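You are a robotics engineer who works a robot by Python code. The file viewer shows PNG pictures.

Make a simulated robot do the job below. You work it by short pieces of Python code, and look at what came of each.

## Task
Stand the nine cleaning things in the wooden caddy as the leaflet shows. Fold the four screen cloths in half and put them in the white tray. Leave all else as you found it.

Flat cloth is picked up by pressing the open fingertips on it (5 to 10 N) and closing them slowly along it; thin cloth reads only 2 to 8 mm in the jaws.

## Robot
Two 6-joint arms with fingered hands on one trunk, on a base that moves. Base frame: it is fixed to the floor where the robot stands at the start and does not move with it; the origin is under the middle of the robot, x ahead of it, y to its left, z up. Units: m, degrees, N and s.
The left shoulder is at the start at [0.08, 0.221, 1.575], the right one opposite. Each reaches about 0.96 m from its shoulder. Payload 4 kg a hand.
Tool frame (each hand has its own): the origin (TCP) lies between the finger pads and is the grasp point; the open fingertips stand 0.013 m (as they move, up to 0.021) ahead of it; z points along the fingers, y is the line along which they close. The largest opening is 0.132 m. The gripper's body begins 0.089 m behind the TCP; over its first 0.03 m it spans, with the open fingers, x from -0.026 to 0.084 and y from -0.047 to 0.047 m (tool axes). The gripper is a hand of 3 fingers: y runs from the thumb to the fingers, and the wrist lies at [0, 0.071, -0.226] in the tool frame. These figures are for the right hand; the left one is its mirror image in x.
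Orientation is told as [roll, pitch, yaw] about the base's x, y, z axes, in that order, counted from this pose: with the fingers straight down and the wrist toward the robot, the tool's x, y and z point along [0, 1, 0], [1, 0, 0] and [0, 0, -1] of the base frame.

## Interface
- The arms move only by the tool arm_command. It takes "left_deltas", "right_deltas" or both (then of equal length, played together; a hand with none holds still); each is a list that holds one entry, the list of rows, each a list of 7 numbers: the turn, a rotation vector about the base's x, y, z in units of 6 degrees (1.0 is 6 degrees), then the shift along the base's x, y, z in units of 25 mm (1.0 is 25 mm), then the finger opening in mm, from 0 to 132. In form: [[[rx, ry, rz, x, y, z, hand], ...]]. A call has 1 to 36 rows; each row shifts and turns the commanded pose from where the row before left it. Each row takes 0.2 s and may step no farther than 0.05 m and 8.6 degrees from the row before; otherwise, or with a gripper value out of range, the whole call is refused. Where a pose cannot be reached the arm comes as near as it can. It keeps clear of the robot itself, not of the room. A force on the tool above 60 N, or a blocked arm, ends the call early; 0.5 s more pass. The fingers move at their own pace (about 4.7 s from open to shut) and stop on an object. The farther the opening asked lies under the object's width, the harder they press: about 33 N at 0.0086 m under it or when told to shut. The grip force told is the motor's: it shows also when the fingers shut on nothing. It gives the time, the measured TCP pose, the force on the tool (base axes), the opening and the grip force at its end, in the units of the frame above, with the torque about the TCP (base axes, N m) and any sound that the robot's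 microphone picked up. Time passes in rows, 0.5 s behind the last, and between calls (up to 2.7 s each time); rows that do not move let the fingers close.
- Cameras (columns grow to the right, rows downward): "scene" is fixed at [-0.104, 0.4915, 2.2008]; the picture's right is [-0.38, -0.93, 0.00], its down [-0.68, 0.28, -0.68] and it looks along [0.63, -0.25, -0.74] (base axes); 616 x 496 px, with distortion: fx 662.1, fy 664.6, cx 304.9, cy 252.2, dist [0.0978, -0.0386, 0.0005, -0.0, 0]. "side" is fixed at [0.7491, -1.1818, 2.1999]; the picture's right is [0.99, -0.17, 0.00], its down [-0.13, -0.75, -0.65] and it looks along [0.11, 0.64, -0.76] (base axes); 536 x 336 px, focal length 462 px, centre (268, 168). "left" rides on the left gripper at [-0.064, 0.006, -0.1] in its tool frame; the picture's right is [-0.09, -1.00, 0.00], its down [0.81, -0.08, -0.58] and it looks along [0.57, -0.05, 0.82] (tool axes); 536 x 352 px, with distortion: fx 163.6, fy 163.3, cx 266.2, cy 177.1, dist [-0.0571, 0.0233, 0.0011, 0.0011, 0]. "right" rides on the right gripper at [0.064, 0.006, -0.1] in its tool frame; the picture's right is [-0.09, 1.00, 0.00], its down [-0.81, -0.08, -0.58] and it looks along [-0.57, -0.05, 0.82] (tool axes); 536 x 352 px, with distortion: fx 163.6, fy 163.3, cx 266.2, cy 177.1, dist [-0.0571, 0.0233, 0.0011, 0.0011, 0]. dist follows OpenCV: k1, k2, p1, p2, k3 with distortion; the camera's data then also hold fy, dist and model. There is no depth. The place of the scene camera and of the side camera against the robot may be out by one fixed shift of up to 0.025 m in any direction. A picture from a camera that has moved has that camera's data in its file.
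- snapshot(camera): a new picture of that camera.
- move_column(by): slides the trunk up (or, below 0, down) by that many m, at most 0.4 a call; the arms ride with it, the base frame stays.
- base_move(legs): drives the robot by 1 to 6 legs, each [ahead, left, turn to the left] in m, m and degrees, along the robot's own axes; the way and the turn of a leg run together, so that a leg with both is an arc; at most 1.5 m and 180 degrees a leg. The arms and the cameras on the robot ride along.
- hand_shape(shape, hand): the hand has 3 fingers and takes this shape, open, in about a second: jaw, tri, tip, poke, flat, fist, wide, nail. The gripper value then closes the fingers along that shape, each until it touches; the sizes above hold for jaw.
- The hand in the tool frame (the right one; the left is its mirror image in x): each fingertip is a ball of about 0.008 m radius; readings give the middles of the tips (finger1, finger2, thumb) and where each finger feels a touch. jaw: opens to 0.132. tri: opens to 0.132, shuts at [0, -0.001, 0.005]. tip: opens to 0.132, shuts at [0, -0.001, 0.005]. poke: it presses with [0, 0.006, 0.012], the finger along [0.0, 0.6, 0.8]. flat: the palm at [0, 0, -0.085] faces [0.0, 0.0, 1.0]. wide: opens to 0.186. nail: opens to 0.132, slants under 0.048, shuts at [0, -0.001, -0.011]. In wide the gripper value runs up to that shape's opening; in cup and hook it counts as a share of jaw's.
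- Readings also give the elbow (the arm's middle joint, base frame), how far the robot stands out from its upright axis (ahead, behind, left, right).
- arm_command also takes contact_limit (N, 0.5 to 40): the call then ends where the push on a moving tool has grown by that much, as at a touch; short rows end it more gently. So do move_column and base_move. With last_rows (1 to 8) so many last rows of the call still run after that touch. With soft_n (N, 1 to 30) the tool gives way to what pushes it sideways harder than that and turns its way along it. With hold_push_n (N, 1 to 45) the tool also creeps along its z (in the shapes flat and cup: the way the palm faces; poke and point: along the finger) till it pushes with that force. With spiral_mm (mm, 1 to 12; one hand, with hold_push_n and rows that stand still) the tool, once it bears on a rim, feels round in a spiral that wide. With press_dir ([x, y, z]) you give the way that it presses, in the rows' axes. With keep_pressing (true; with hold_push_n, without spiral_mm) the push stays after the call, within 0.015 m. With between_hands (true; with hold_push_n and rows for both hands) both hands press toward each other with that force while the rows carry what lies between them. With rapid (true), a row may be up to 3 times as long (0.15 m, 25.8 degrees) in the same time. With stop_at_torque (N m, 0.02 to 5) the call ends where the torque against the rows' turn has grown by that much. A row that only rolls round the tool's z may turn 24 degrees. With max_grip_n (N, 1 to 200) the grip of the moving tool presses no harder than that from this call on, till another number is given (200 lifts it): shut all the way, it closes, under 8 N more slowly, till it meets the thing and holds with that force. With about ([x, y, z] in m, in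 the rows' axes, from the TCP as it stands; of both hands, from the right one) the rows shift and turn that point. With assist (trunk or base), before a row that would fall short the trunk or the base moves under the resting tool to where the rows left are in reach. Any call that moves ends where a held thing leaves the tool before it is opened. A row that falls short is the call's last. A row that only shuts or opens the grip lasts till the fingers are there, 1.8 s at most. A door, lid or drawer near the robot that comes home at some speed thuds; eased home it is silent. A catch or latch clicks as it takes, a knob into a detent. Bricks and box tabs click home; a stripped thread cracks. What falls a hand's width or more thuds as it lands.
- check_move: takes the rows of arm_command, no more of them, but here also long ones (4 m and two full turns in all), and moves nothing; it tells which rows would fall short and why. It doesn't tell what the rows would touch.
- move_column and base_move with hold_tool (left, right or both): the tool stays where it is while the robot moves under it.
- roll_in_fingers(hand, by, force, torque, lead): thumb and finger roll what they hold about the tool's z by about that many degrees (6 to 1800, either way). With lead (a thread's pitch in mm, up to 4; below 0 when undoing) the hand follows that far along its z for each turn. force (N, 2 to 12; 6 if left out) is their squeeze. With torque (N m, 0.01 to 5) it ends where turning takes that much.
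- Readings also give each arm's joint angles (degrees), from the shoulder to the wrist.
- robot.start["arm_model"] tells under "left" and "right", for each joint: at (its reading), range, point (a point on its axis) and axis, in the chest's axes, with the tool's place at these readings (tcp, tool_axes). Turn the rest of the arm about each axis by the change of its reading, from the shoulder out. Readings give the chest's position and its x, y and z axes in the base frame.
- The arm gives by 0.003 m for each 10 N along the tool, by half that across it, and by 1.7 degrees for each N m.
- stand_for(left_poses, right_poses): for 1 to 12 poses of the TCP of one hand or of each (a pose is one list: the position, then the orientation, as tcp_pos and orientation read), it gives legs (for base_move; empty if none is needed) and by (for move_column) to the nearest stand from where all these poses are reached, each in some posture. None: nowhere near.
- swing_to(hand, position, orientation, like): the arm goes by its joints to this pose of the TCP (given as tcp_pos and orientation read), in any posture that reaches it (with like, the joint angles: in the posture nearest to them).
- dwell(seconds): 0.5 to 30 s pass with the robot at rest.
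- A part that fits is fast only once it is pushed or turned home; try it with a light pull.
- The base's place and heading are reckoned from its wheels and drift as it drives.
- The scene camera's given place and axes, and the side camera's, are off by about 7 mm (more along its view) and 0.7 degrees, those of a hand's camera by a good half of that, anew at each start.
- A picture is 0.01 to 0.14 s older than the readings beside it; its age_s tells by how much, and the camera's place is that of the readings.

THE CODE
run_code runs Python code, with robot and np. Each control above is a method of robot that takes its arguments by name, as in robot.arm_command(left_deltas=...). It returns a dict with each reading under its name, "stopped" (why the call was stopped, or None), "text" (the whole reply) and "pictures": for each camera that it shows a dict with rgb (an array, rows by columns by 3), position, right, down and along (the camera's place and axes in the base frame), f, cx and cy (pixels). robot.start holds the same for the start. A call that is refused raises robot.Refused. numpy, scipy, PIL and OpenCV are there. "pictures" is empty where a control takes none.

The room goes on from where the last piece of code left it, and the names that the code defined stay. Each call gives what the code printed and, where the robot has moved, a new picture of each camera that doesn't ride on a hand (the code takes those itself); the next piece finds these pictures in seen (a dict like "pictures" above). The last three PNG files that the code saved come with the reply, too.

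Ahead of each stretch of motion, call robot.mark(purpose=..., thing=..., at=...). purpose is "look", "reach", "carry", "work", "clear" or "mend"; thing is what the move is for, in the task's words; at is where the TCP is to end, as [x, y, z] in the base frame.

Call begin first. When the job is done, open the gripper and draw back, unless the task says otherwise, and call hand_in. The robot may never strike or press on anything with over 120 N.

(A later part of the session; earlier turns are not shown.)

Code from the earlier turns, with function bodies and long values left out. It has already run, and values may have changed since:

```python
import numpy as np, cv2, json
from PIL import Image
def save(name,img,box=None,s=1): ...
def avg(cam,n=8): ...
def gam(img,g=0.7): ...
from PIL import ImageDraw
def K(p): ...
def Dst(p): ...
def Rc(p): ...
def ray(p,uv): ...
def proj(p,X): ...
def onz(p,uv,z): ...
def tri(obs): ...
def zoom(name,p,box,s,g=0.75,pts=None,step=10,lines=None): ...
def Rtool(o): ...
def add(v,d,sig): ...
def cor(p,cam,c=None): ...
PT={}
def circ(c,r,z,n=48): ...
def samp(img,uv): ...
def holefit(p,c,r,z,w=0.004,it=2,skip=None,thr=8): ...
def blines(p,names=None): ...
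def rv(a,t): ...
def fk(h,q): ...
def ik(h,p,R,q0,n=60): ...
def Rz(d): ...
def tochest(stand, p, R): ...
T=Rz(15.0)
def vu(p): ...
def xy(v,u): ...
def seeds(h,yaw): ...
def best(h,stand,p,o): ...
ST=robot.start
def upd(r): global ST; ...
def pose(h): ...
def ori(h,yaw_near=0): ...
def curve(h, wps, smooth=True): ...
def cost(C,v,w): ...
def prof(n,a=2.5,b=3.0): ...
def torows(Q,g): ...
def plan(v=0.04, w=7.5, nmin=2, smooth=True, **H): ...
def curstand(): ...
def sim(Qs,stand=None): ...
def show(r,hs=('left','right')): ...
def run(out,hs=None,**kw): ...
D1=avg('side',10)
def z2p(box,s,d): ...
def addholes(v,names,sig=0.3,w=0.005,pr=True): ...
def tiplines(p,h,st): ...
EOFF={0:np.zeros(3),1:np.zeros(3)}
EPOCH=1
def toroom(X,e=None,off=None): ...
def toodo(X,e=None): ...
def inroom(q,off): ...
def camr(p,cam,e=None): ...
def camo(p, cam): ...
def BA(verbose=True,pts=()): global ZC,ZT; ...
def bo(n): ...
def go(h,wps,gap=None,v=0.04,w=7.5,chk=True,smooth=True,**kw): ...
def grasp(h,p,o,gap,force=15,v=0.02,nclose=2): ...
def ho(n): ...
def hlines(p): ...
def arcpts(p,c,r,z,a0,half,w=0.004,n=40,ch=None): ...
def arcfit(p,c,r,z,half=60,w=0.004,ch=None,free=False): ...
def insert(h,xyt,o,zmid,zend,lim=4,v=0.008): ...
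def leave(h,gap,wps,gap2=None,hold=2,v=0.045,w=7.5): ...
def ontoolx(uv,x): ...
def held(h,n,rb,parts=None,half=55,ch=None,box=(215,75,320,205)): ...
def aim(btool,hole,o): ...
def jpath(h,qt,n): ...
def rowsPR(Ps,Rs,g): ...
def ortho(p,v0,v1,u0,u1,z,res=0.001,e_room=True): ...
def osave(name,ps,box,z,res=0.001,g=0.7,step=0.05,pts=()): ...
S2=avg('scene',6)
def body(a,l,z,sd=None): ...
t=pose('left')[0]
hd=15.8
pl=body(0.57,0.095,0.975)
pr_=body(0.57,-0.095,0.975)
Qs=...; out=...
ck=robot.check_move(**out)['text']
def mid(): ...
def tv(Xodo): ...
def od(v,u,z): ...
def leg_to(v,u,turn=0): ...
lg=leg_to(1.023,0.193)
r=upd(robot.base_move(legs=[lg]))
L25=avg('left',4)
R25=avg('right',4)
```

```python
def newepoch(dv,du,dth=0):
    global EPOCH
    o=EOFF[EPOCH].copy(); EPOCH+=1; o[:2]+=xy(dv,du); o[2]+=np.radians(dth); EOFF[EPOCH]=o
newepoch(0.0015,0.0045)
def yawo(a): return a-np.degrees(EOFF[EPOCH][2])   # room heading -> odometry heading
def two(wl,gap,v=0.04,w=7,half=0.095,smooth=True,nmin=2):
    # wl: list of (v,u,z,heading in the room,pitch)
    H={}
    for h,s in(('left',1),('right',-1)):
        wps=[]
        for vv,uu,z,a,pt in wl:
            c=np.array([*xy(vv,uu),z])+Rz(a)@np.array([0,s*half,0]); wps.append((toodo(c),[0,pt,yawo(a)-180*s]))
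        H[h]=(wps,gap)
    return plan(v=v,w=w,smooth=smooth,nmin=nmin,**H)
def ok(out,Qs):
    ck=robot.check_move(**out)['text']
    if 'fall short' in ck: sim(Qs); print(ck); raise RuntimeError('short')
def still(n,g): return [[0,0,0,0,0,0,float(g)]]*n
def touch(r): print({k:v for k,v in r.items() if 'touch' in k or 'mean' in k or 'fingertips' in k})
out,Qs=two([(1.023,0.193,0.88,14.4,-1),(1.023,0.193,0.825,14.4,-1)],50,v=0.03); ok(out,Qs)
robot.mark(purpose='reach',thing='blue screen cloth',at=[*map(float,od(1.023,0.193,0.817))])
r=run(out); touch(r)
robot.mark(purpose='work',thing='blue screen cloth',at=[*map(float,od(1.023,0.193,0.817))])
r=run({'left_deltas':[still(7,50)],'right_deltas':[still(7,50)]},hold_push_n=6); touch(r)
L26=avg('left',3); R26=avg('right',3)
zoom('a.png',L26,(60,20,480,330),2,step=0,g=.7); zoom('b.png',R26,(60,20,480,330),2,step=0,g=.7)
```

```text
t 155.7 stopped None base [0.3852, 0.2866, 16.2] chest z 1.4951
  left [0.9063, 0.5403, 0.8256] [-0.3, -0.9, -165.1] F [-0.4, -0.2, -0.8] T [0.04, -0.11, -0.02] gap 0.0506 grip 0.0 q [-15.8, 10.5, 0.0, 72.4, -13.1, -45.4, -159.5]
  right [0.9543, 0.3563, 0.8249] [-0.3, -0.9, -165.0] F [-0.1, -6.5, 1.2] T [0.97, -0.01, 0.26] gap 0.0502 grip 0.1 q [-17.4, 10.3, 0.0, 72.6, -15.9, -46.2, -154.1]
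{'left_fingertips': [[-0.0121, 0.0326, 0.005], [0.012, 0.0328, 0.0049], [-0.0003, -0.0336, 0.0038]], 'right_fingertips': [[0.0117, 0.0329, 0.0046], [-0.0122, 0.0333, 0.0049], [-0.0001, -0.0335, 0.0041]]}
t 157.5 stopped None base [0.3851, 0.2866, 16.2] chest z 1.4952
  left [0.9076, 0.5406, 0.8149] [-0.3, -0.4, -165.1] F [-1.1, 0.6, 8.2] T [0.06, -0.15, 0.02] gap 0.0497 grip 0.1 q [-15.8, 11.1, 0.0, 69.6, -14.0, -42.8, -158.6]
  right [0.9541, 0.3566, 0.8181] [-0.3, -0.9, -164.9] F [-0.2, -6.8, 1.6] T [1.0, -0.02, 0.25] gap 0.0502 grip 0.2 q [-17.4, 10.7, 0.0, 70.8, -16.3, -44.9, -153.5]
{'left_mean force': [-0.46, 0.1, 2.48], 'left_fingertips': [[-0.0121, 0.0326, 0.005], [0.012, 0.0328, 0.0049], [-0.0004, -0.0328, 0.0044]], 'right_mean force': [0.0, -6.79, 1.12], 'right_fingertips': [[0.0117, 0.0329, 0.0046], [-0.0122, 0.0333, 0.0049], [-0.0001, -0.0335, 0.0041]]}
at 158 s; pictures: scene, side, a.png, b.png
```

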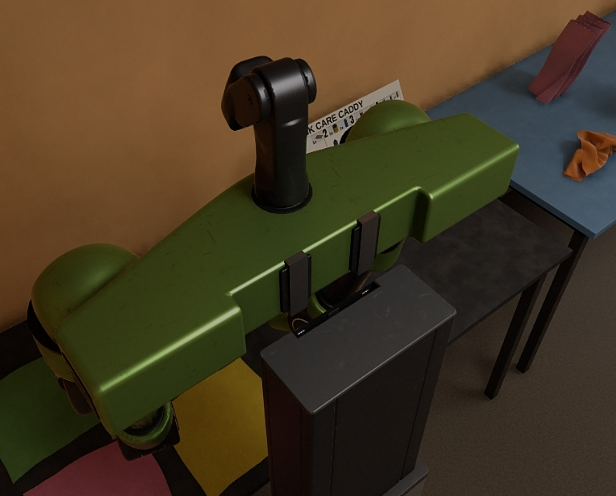

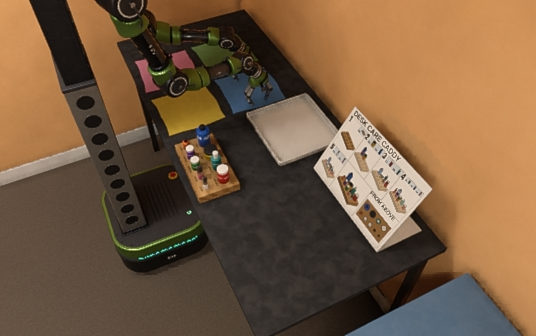

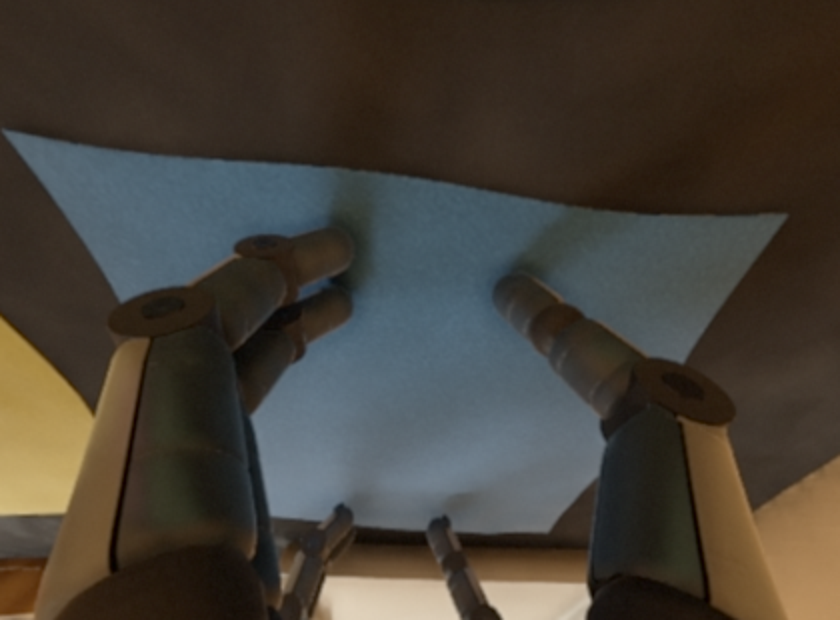

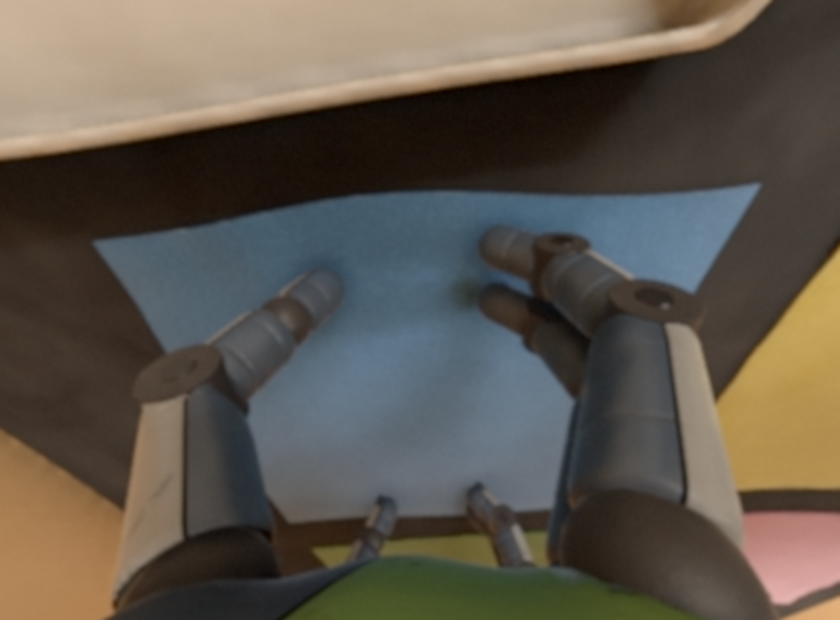

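```python
gs=[46,42,38,34,30,26,22,18,13,0,0]
rows=still(6,50)+[[0,0,0,0,0,0,float(g)] for g in gs]
r=run({'left_deltas':[rows],'right_deltas':[rows]},hold_push_n=7,max_grip_n=25); touch(r)
L27=avg('left',3); R27=avg('right',3)
zoom('a.png',L27,(60,20,480,330),2,step=0,g=.7); zoom('b.png',R27,(60,20,480,330),2,step=0,g=.7)
D=avg('side',4); zoom('c.png',D,(190,30,330,140),7,step=0)
```

```text
t 159.9 stopped stopped in row 8 (right hand): the held thing left the tool; the commanded pose is now the measured one base [0.3851, 0.2866, 16.2] chest z 1.4952
  left [0.9051, 0.5396, 0.8132] [-0.2, -1.1, -165.2] F [-2.6, -1.2, 3.3] T [0.05, 0.03, -0.02] gap 0.0266 grip 7.5 q [-15.8, 11.3, 0.0, 69.2, -13.5, -43.2, -158.9]
  right [0.9544, 0.3568, 0.8146] [-0.3, -0.8, -164.9] F [-1.9, -7.3, 8.1] T [0.97, 0.01, 0.25] gap 0.0389 grip 0.1 q [-17.4, 11.0, 0.0, 69.7, -16.6, -44.1, -153.2]
{'left_mean force': [-1.58, 0.11, 6.5], 'left_fingertips': [[-0.0118, 0.0161, 0.0027], [0.0127, 0.0205, 0.0038], [0.0005, -0.0158, 0.0014]], 'right_mean force': [-0.36, -6.82, 3.6], 'right_fingertips': [[0.0121, 0.0281, 0.0045], [-0.0117, 0.029, 0.0052], [0.0006, -0.0249, 0.0032]]}
at 160 s; pictures: scene, side, a.png, b.png, c.png
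```

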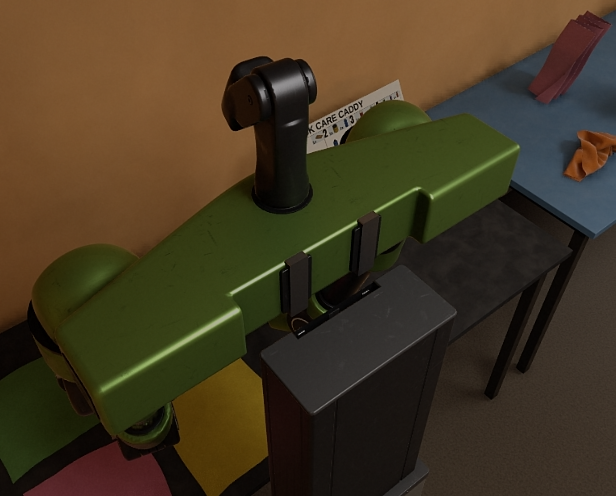

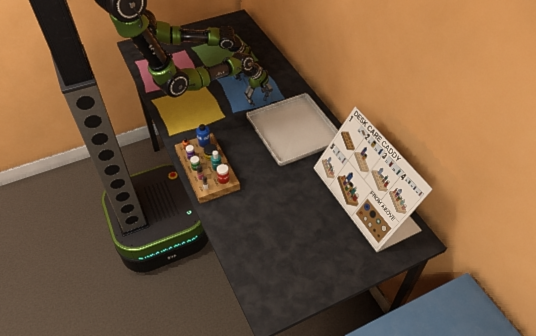

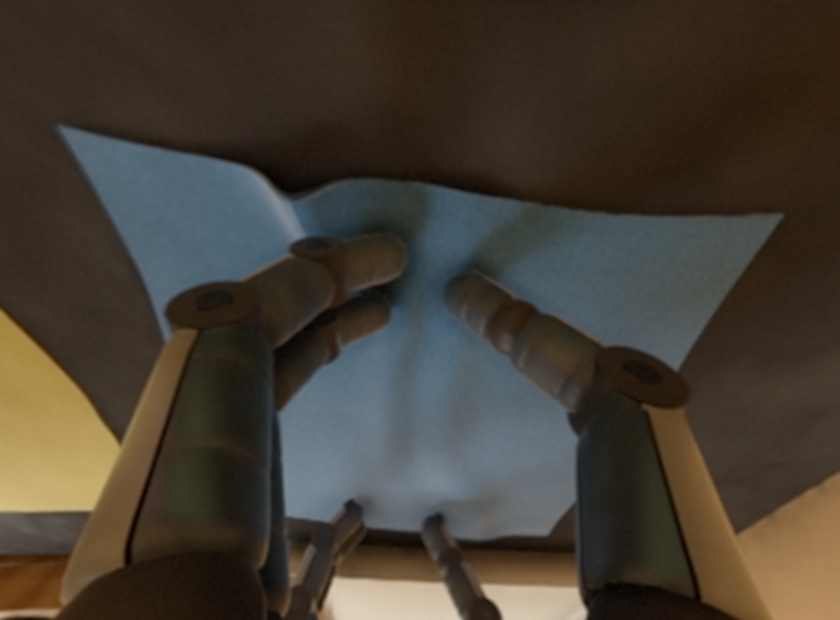

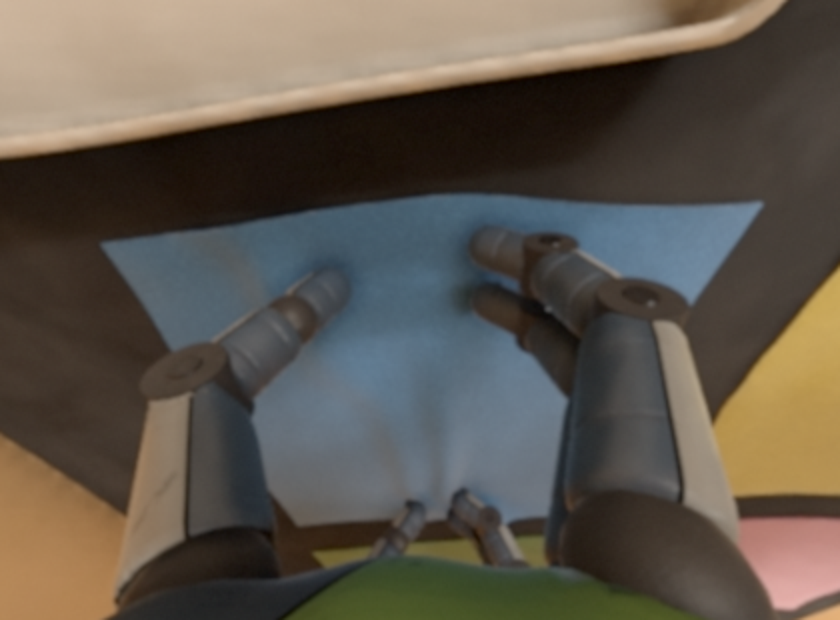

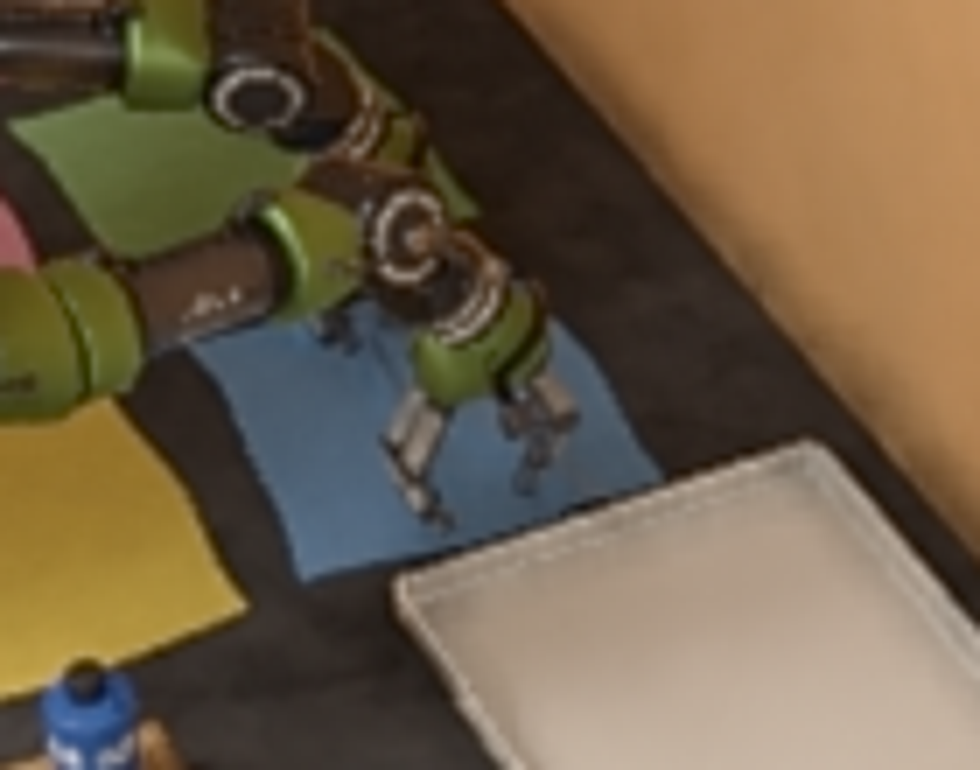

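```python
tips=[tv(pose(h)[0]+pose(h)[1]@np.array(t_)) for h in('left','right') for t_ in ST[h+'_fingertips']]
osave('a.png',[camr(L27,'left'),camr(R27,'right')],(0.85,1.20,0.02,0.37),ZT+0.002,res=0.0005,pts=[vu(PT[k]) for k in PT if k.startswith('t_b')]+tips)
L27=avg('left',8)
zoom('b.png',L27,(150,80,370,310),5,step=0,g=.8)
print(np.round(tips,3)); print(r['text'])
```

```text
[[1.007 0.298]
 [1.002 0.273]
 [1.038 0.285]
 [0.993 0.085]
 [0.993 0.108]
 [1.046 0.096]]
time_s: 159.9
left_tcp_pos: [0.9051, 0.5396, 0.8132]
left_orientation: [-0.2, -1.1, -165.2]
left_contact_force: [-2.6, -1.2, 3.3]
left_mean force: [-1.58, 0.11, 6.5]
left_torque: [0.05, 0.03, -0.02]
left_finger_gap: 0.0266
left_gripper_force: 7.5
left_shape: jaw
left_fingertips: [[-0.0118, 0.0161, 0.0027], [0.0127, 0.0205, 0.0038], [0.0005, -0.0158, 0.0014]]
left_joint angles: [-15.8, 11.3, 0.0, 69.2, -13.5, -43.2, -158.9]
left_elbow: [0.509, 0.519, 1.135]
right_tcp_pos: [0.9544, 0.3568, 0.8146]
right_orientation: [-0.3, -0.8, -164.9]
right_contact_force: [-1.9, -7.3, 8.1]
right_mean force: [-0.36, -6.82, 3.6]
right_torque: [0.97, 0.01, 0.25]
right_finger_gap: 0.0389
right_gripper_force: 0.1
right_shape: jaw
right_fingertips: [[0.0121, 0.0281, 0.0045], [-0.0117, 0.029, 0.0052], [0.0006, -0.0249, 0.0032]]
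right_joint angles: [-17.4, 11.0, 0.0, 69.7, -16.6, -44.1, -153.2]
right_elbow: [0.612, 0.154, 1.134]
left joints allow a turn about the tool's z of: [0.0, -110.0]
right joints allow a turn about the tool's z of: [110.0, -10.0]
trunk travel left (down, up): [-0.748, 0.092]
robot x, y, heading: [0.3851, 0.2866, 16.2]
stands out: [0.64, 0.29, 0.31, 0.31]
chest position: [0.3851, 0.2845, 1.4952]
chest axes: [[0.9603, 0.2789, -0.001], [-0.2789, 0.9603, -0.0001], [0.0009, 0.0003, 1.0]]
stopped in row 8 (right hand): the held thing left the tool; the commanded pose is now the measured one
at 160 s; pictures: a.png, b.png
```

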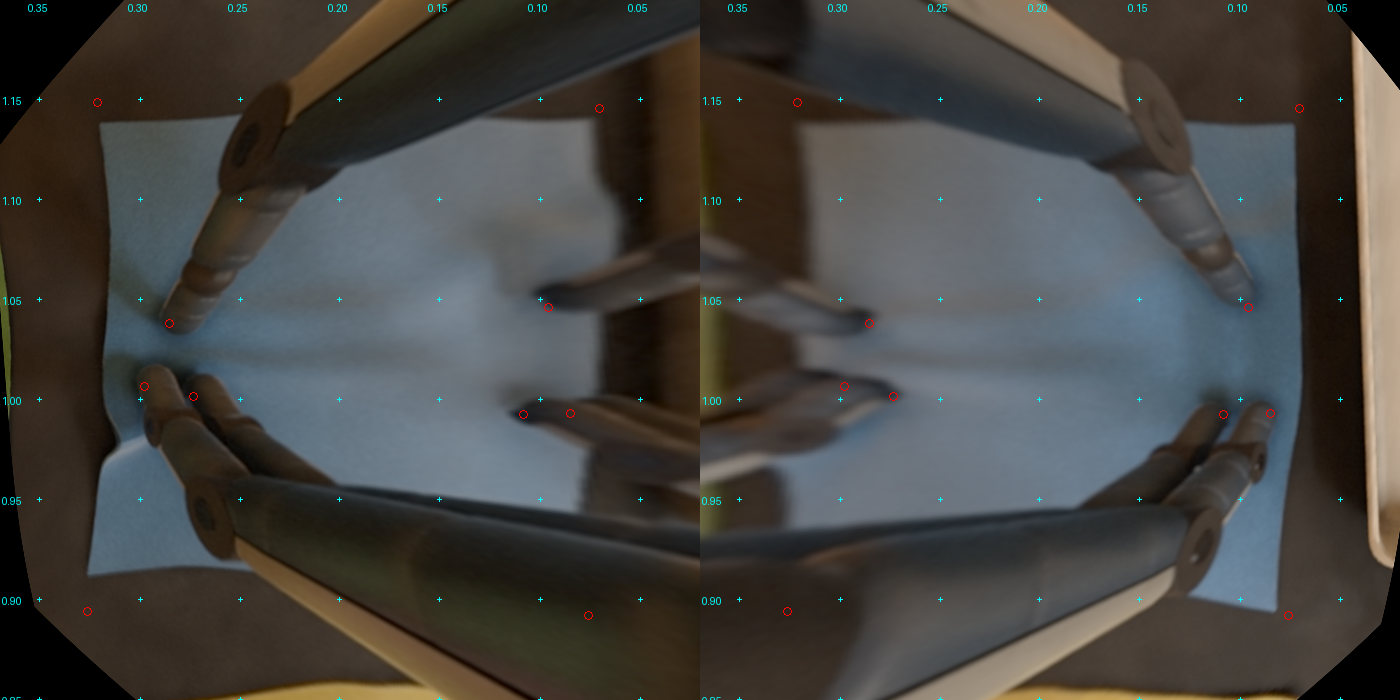

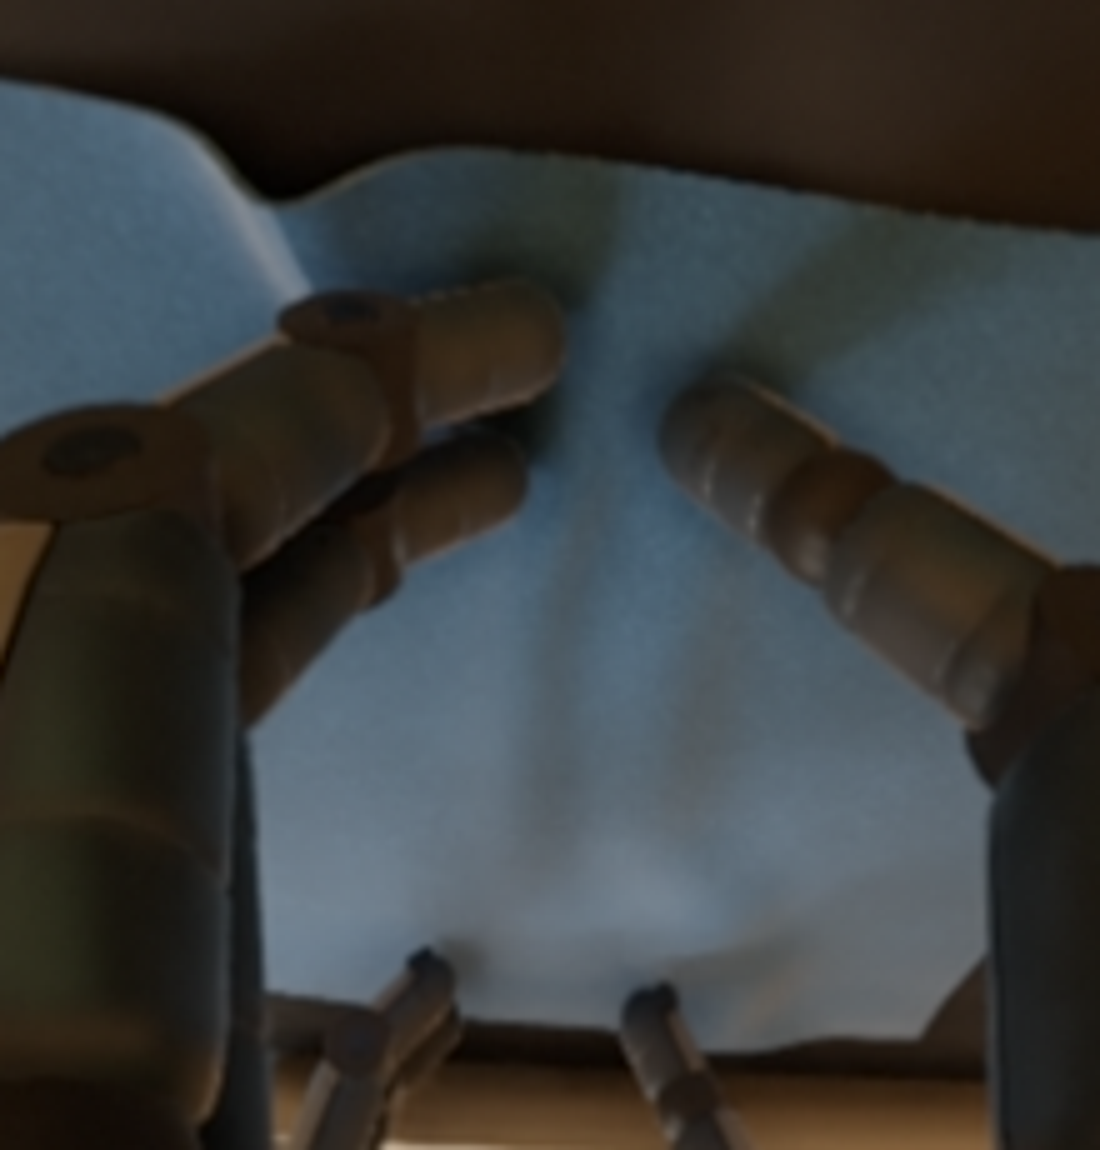

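```python
rl=[[0,0,0,0,0,0,float(g)] for g in [26,26,26,22,18,13,0,0]]
rr=[[0,0,0,0,0,0,float(g)] for g in [34,30,26,22,18,13,0,0]]
r=run({'left_deltas':[rl],'right_deltas':[rr]},hold_push_n=7); touch(r)
def look(tag=None,box=(150,70,390,320),s=4):
    L=avg('left',3); R=avg('right',3)
    zoom('a.png',L,box,s,step=0,g=.7); zoom('b.png',R,box,s,step=0,g=.7); return L,R
L28,R28=look()
tips=[tv(pose(h)[0]+pose(h)[1]@np.array(t_)) for h in('left','right') for t_ in ST[h+'_fingertips']]
osave('c.png',[camr(L28,'left'),camr(R28,'right')],(0.85,1.20,0.02,0.37),ZT+0.002,res=0.0005,pts=[vu(PT[k]) for k in PT if k.startswith('t_b')]+tips)
```

```text
t 161.9 stopped stopped in row 2 (right hand): the held thing left the tool; the commanded pose is now the measured one base [0.3851, 0.2866, 16.2] chest z 1.4952
  left [0.9058, 0.5397, 0.8158] [-0.3, -0.8, -165.2] F [-2.6, 0.0, 2.9] T [-0.05, -0.11, -0.02] gap 0.0288 grip 0.1 q [-15.8, 11.1, 0.0, 69.8, -13.7, -43.4, -158.8]
  right [0.9536, 0.3566, 0.8151] [-0.3, -0.7, -165.0] F [-1.8, -6.8, 7.4] T [0.97, -0.09, 0.24] gap 0.0298 grip 0.0 q [-17.5, 10.8, 0.0, 70.0, -16.6, -44.2, -153.2]
{'left_mean force': [-2.63, 0.55, 8.28], 'left_fingertips': [[-0.0122, 0.0242, 0.0063], [0.0123, 0.0218, 0.0073], [0.0001, -0.0253, 0.0056]], 'right_mean force': [-0.34, -6.46, 2.43], 'right_fingertips': [[0.0125, 0.0235, 0.0053], [-0.0117, 0.0246, 0.0053], [0.0, -0.0233, 0.0042]]}
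at 163 s; pictures: scene, side, a.png, b.png, c.png
```

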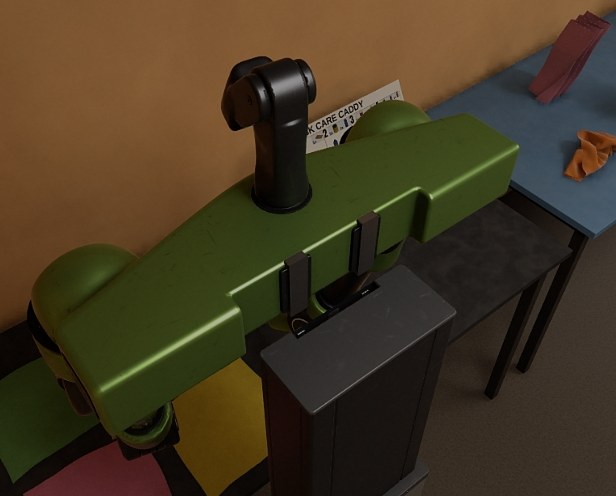

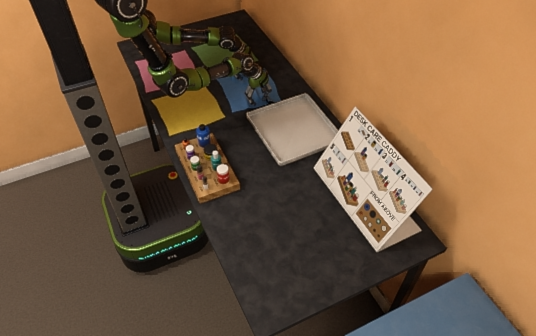

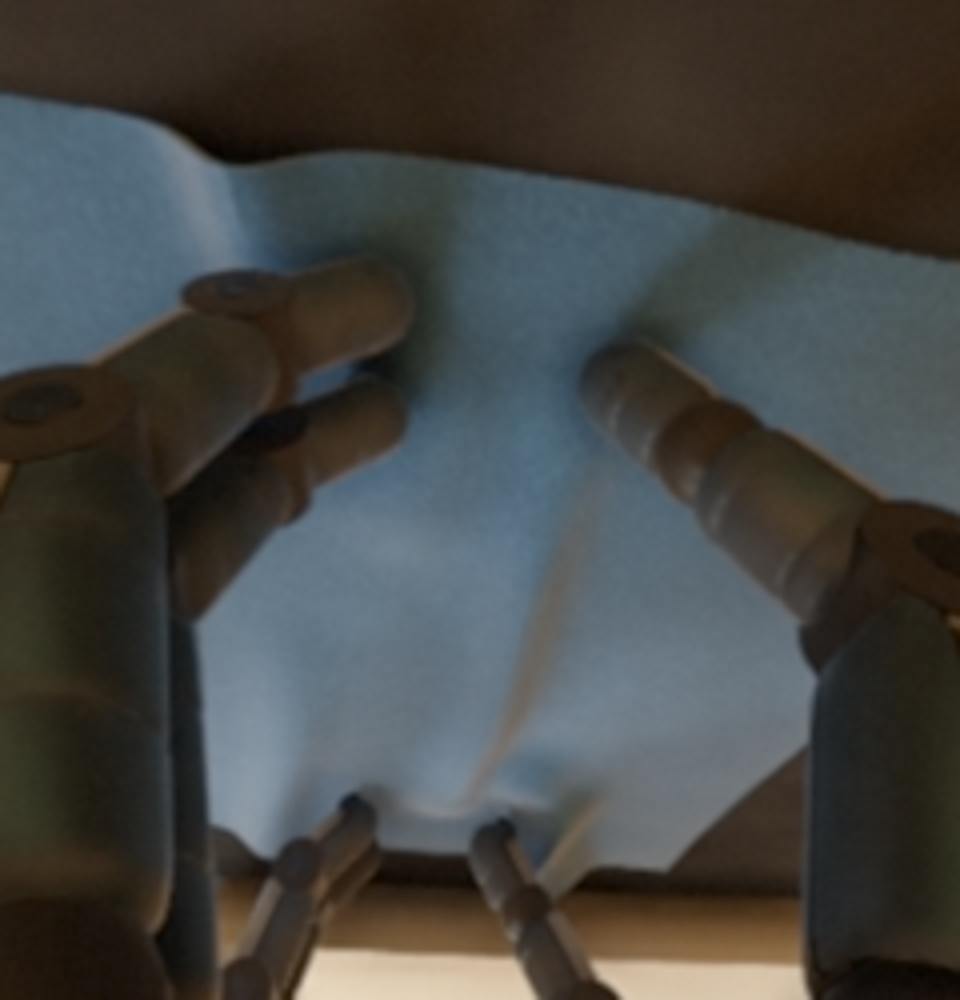

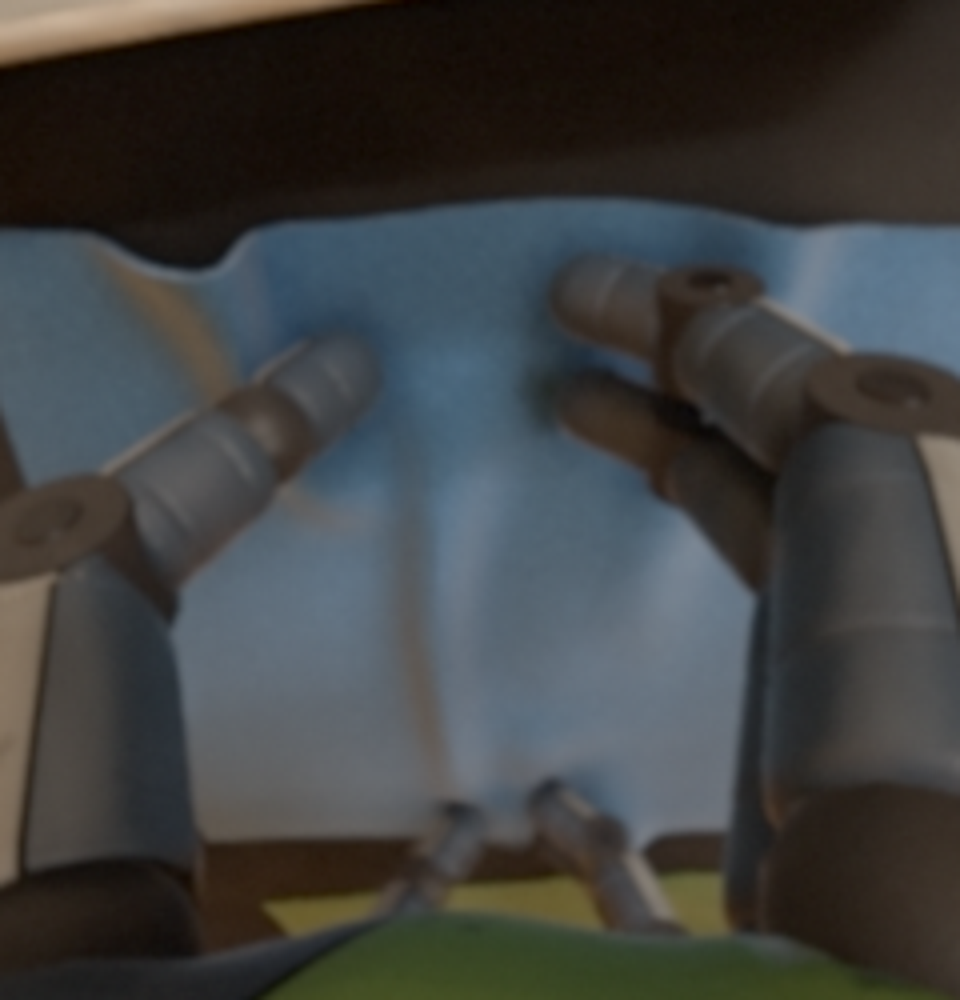

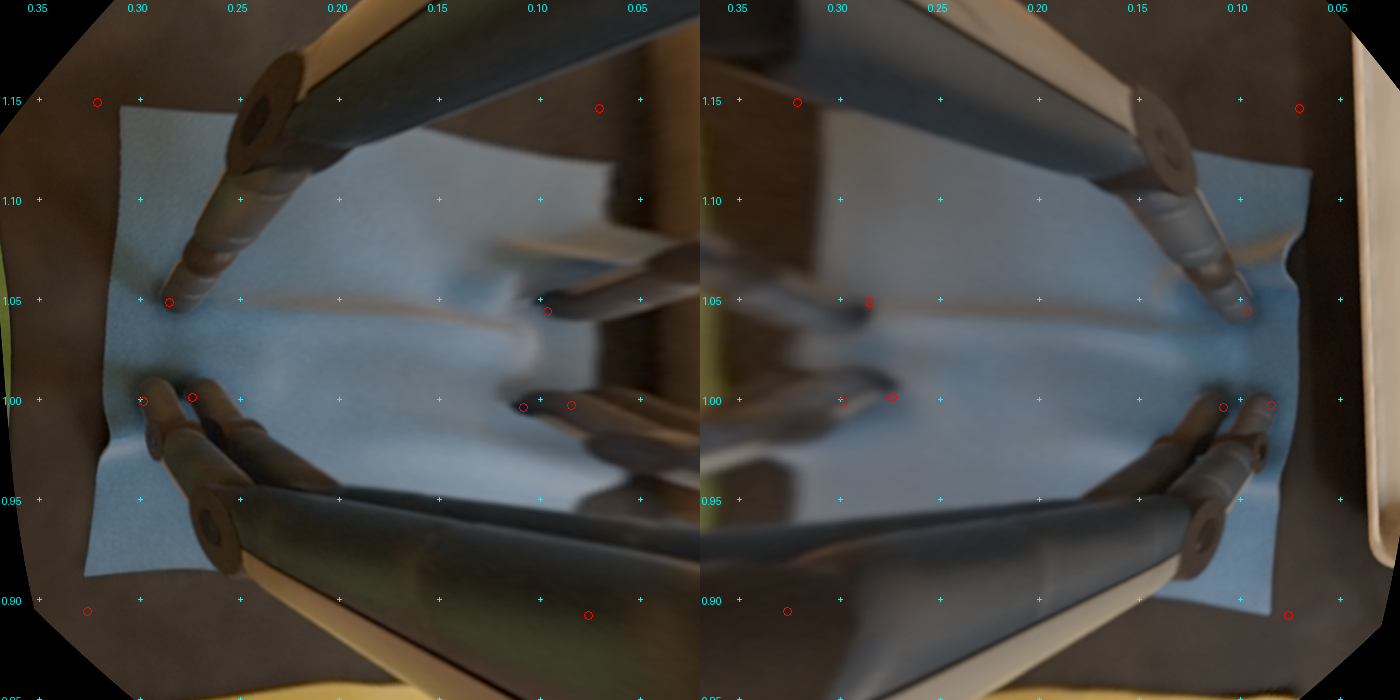

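```python
rows=still(3,0)
r=run({'left_deltas':[rows],'right_deltas':[rows]},hold_push_n=7); touch(r)
L29,R29=look()
tips=[tv(pose(h)[0]+pose(h)[1]@np.array(t_)) for h in('left','right') for t_ in ST[h+'_fingertips']]
osave('c.png',[camr(L29,'left'),camr(R29,'right')],(0.85,1.20,0.02,0.37),ZT+0.002,res=0.0005,pts=[vu(PT[k]) for k in PT if k.startswith('t_b')]+tips)
```

```text
t 165.8 stopped None base [0.3851, 0.2866, 16.2] chest z 1.4952
  left [0.9065, 0.5387, 0.812] [-0.3, -0.8, -165.0] F [-2.0, -2.1, 7.6] T [0.05, 0.01, 0.06] gap 0.0043 grip 24.5 q [-16.0, 11.5, 0.0, 68.5, -14.1, -42.6, -158.1]
  right [0.9532, 0.3563, 0.8142] [-0.4, -0.9, -164.9] F [-4.4, -5.1, 8.9] T [1.03, 0.05, 0.26] gap 0.0024 grip 25.0 q [-17.3, 10.9, 0.0, 69.7, -16.2, -44.0, -153.5]
{'left_mean force': [-1.85, -2.77, 7.13], 'left_fingertips': [[-0.0124, 0.005, 0.0025], [0.0128, 0.0017, 0.002], [-0.0006, -0.001, -0.0009]], 'right_mean force': [-3.97, -5.36, 8.45], 'right_fingertips': [[0.012, 0.0074, 0.001], [-0.0128, 0.0015, 0.0048], [0.0005, -0.0029, 0.0]]}
at 166 s; pictures: scene, side, a.png, b.png, c.png
```

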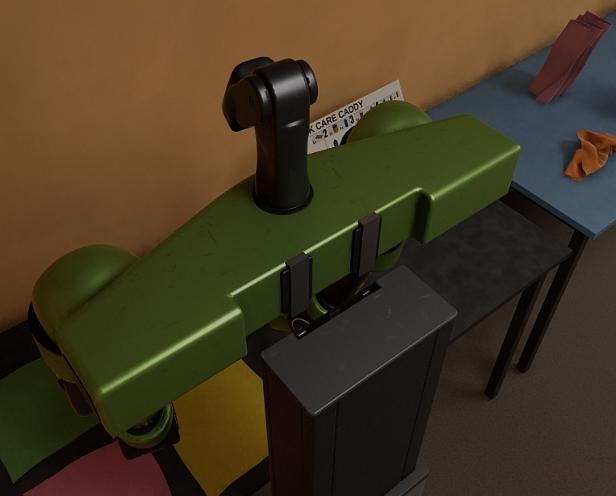

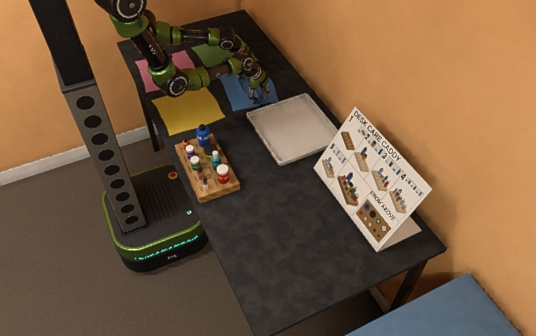

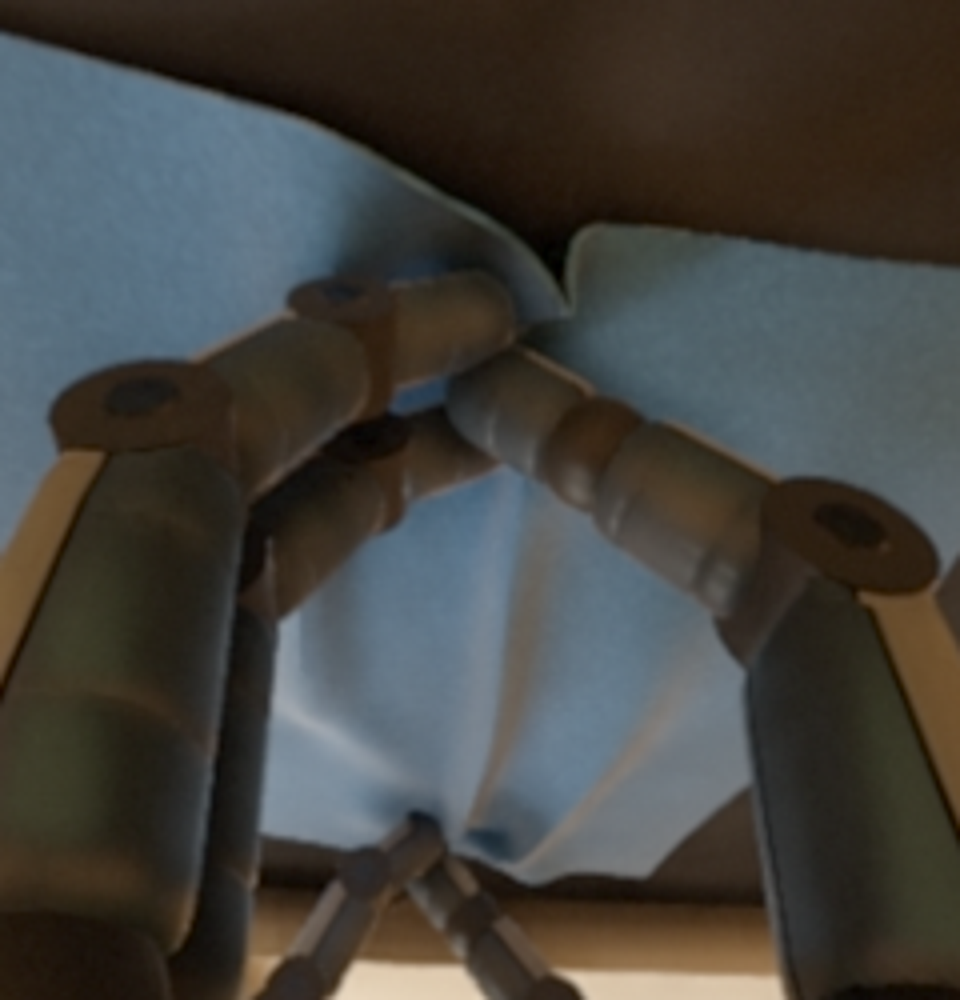

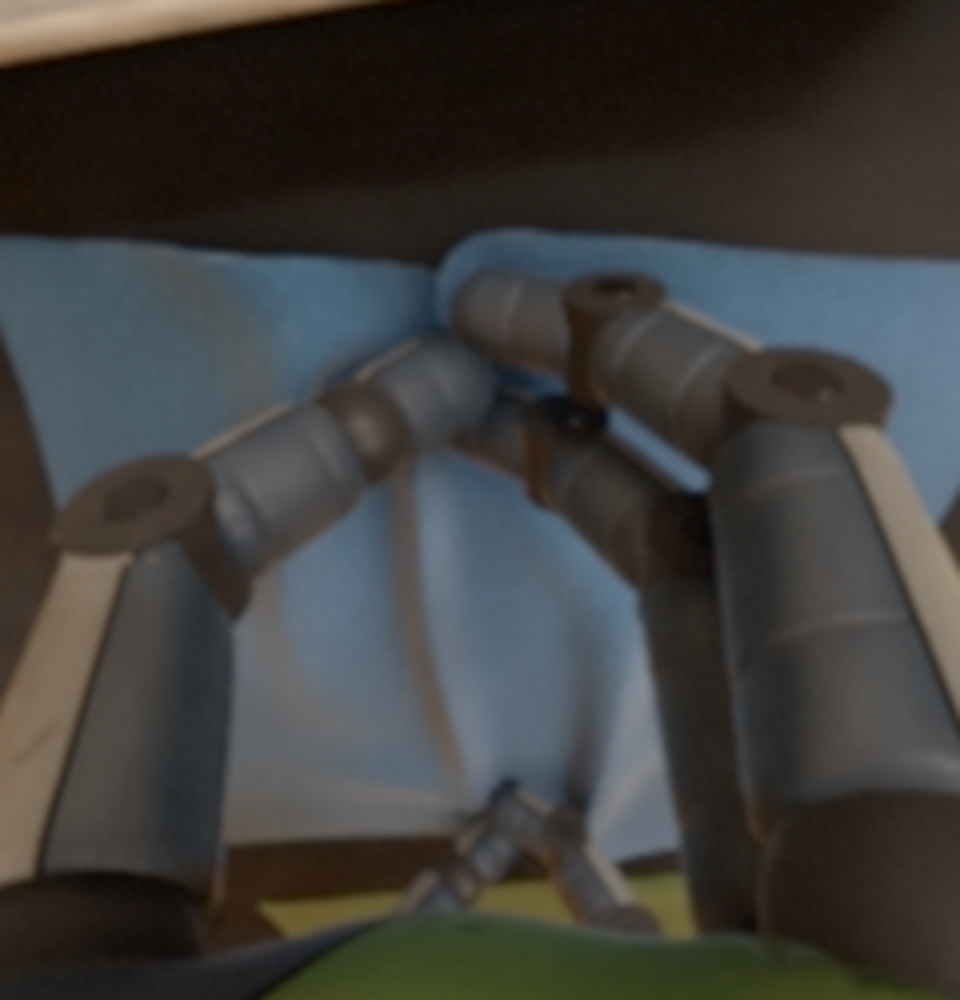

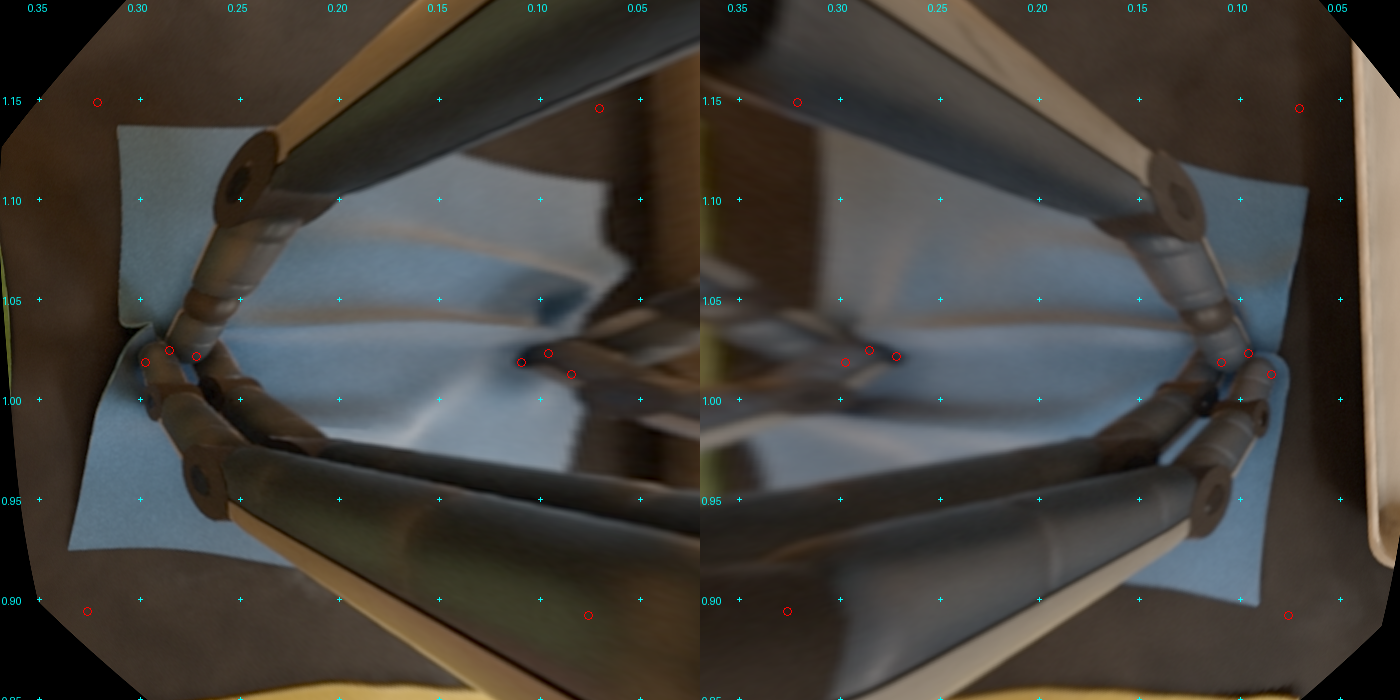

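```python
def up2(dz,gap=0,v=0.012,dv=0):
    H={}
    for h in('left','right'):
        p_,_=pose(h); o=ori(h,-165 if h=='left' else 195); H[h]=([(p_+[*xy(dv,0),dz],o)],gap)
    return plan(v=v,**H)
robot.mark(purpose='carry',thing='blue screen cloth',at=[*map(float,od(1.023,0.193,0.96))])
out,Qs=up2(0.06); r=run(out); touch(r)
L30,R30=look(box=(90,20,450,330),s=3)
D=avg('side',4); zoom('c.png',D,(190,30,330,140),7,step=0)
```

```text
t 167.3 stopped stopped in row 5 (right hand): the held thing left the tool; the commanded pose is now the measured one base [0.3852, 0.2866, 16.2] chest z 1.4951
  left [0.9065, 0.5399, 0.8462] [-0.3, -0.9, -165.1] F [-0.5, -0.4, -0.9] T [0.05, -0.12, -0.01] gap 0.0019 grip 25.1 q [-15.9, 9.8, 0.0, 76.8, -12.4, -49.0, -160.6]
  right [0.9539, 0.3558, 0.8482] [-0.3, -0.9, -165.0] F [-0.3, -6.8, 0.0] T [1.02, -0.05, 0.24] gap 0.001 grip 13.3 q [-17.4, 9.4, 0.0, 77.7, -14.9, -50.3, -155.6]
{'left_fingertips': [[-0.0121, 0.003, 0.002], [0.012, 0.0022, 0.0031], [0.0001, 0.0007, -0.0013]], 'right_fingertips': [[0.0119, 0.0037, 0.0012], [-0.0115, -0.0015, 0.0035], [0.0003, -0.0009, -0.0005]]}
at 167 s; pictures: scene, side, a.png, b.png, c.png
```

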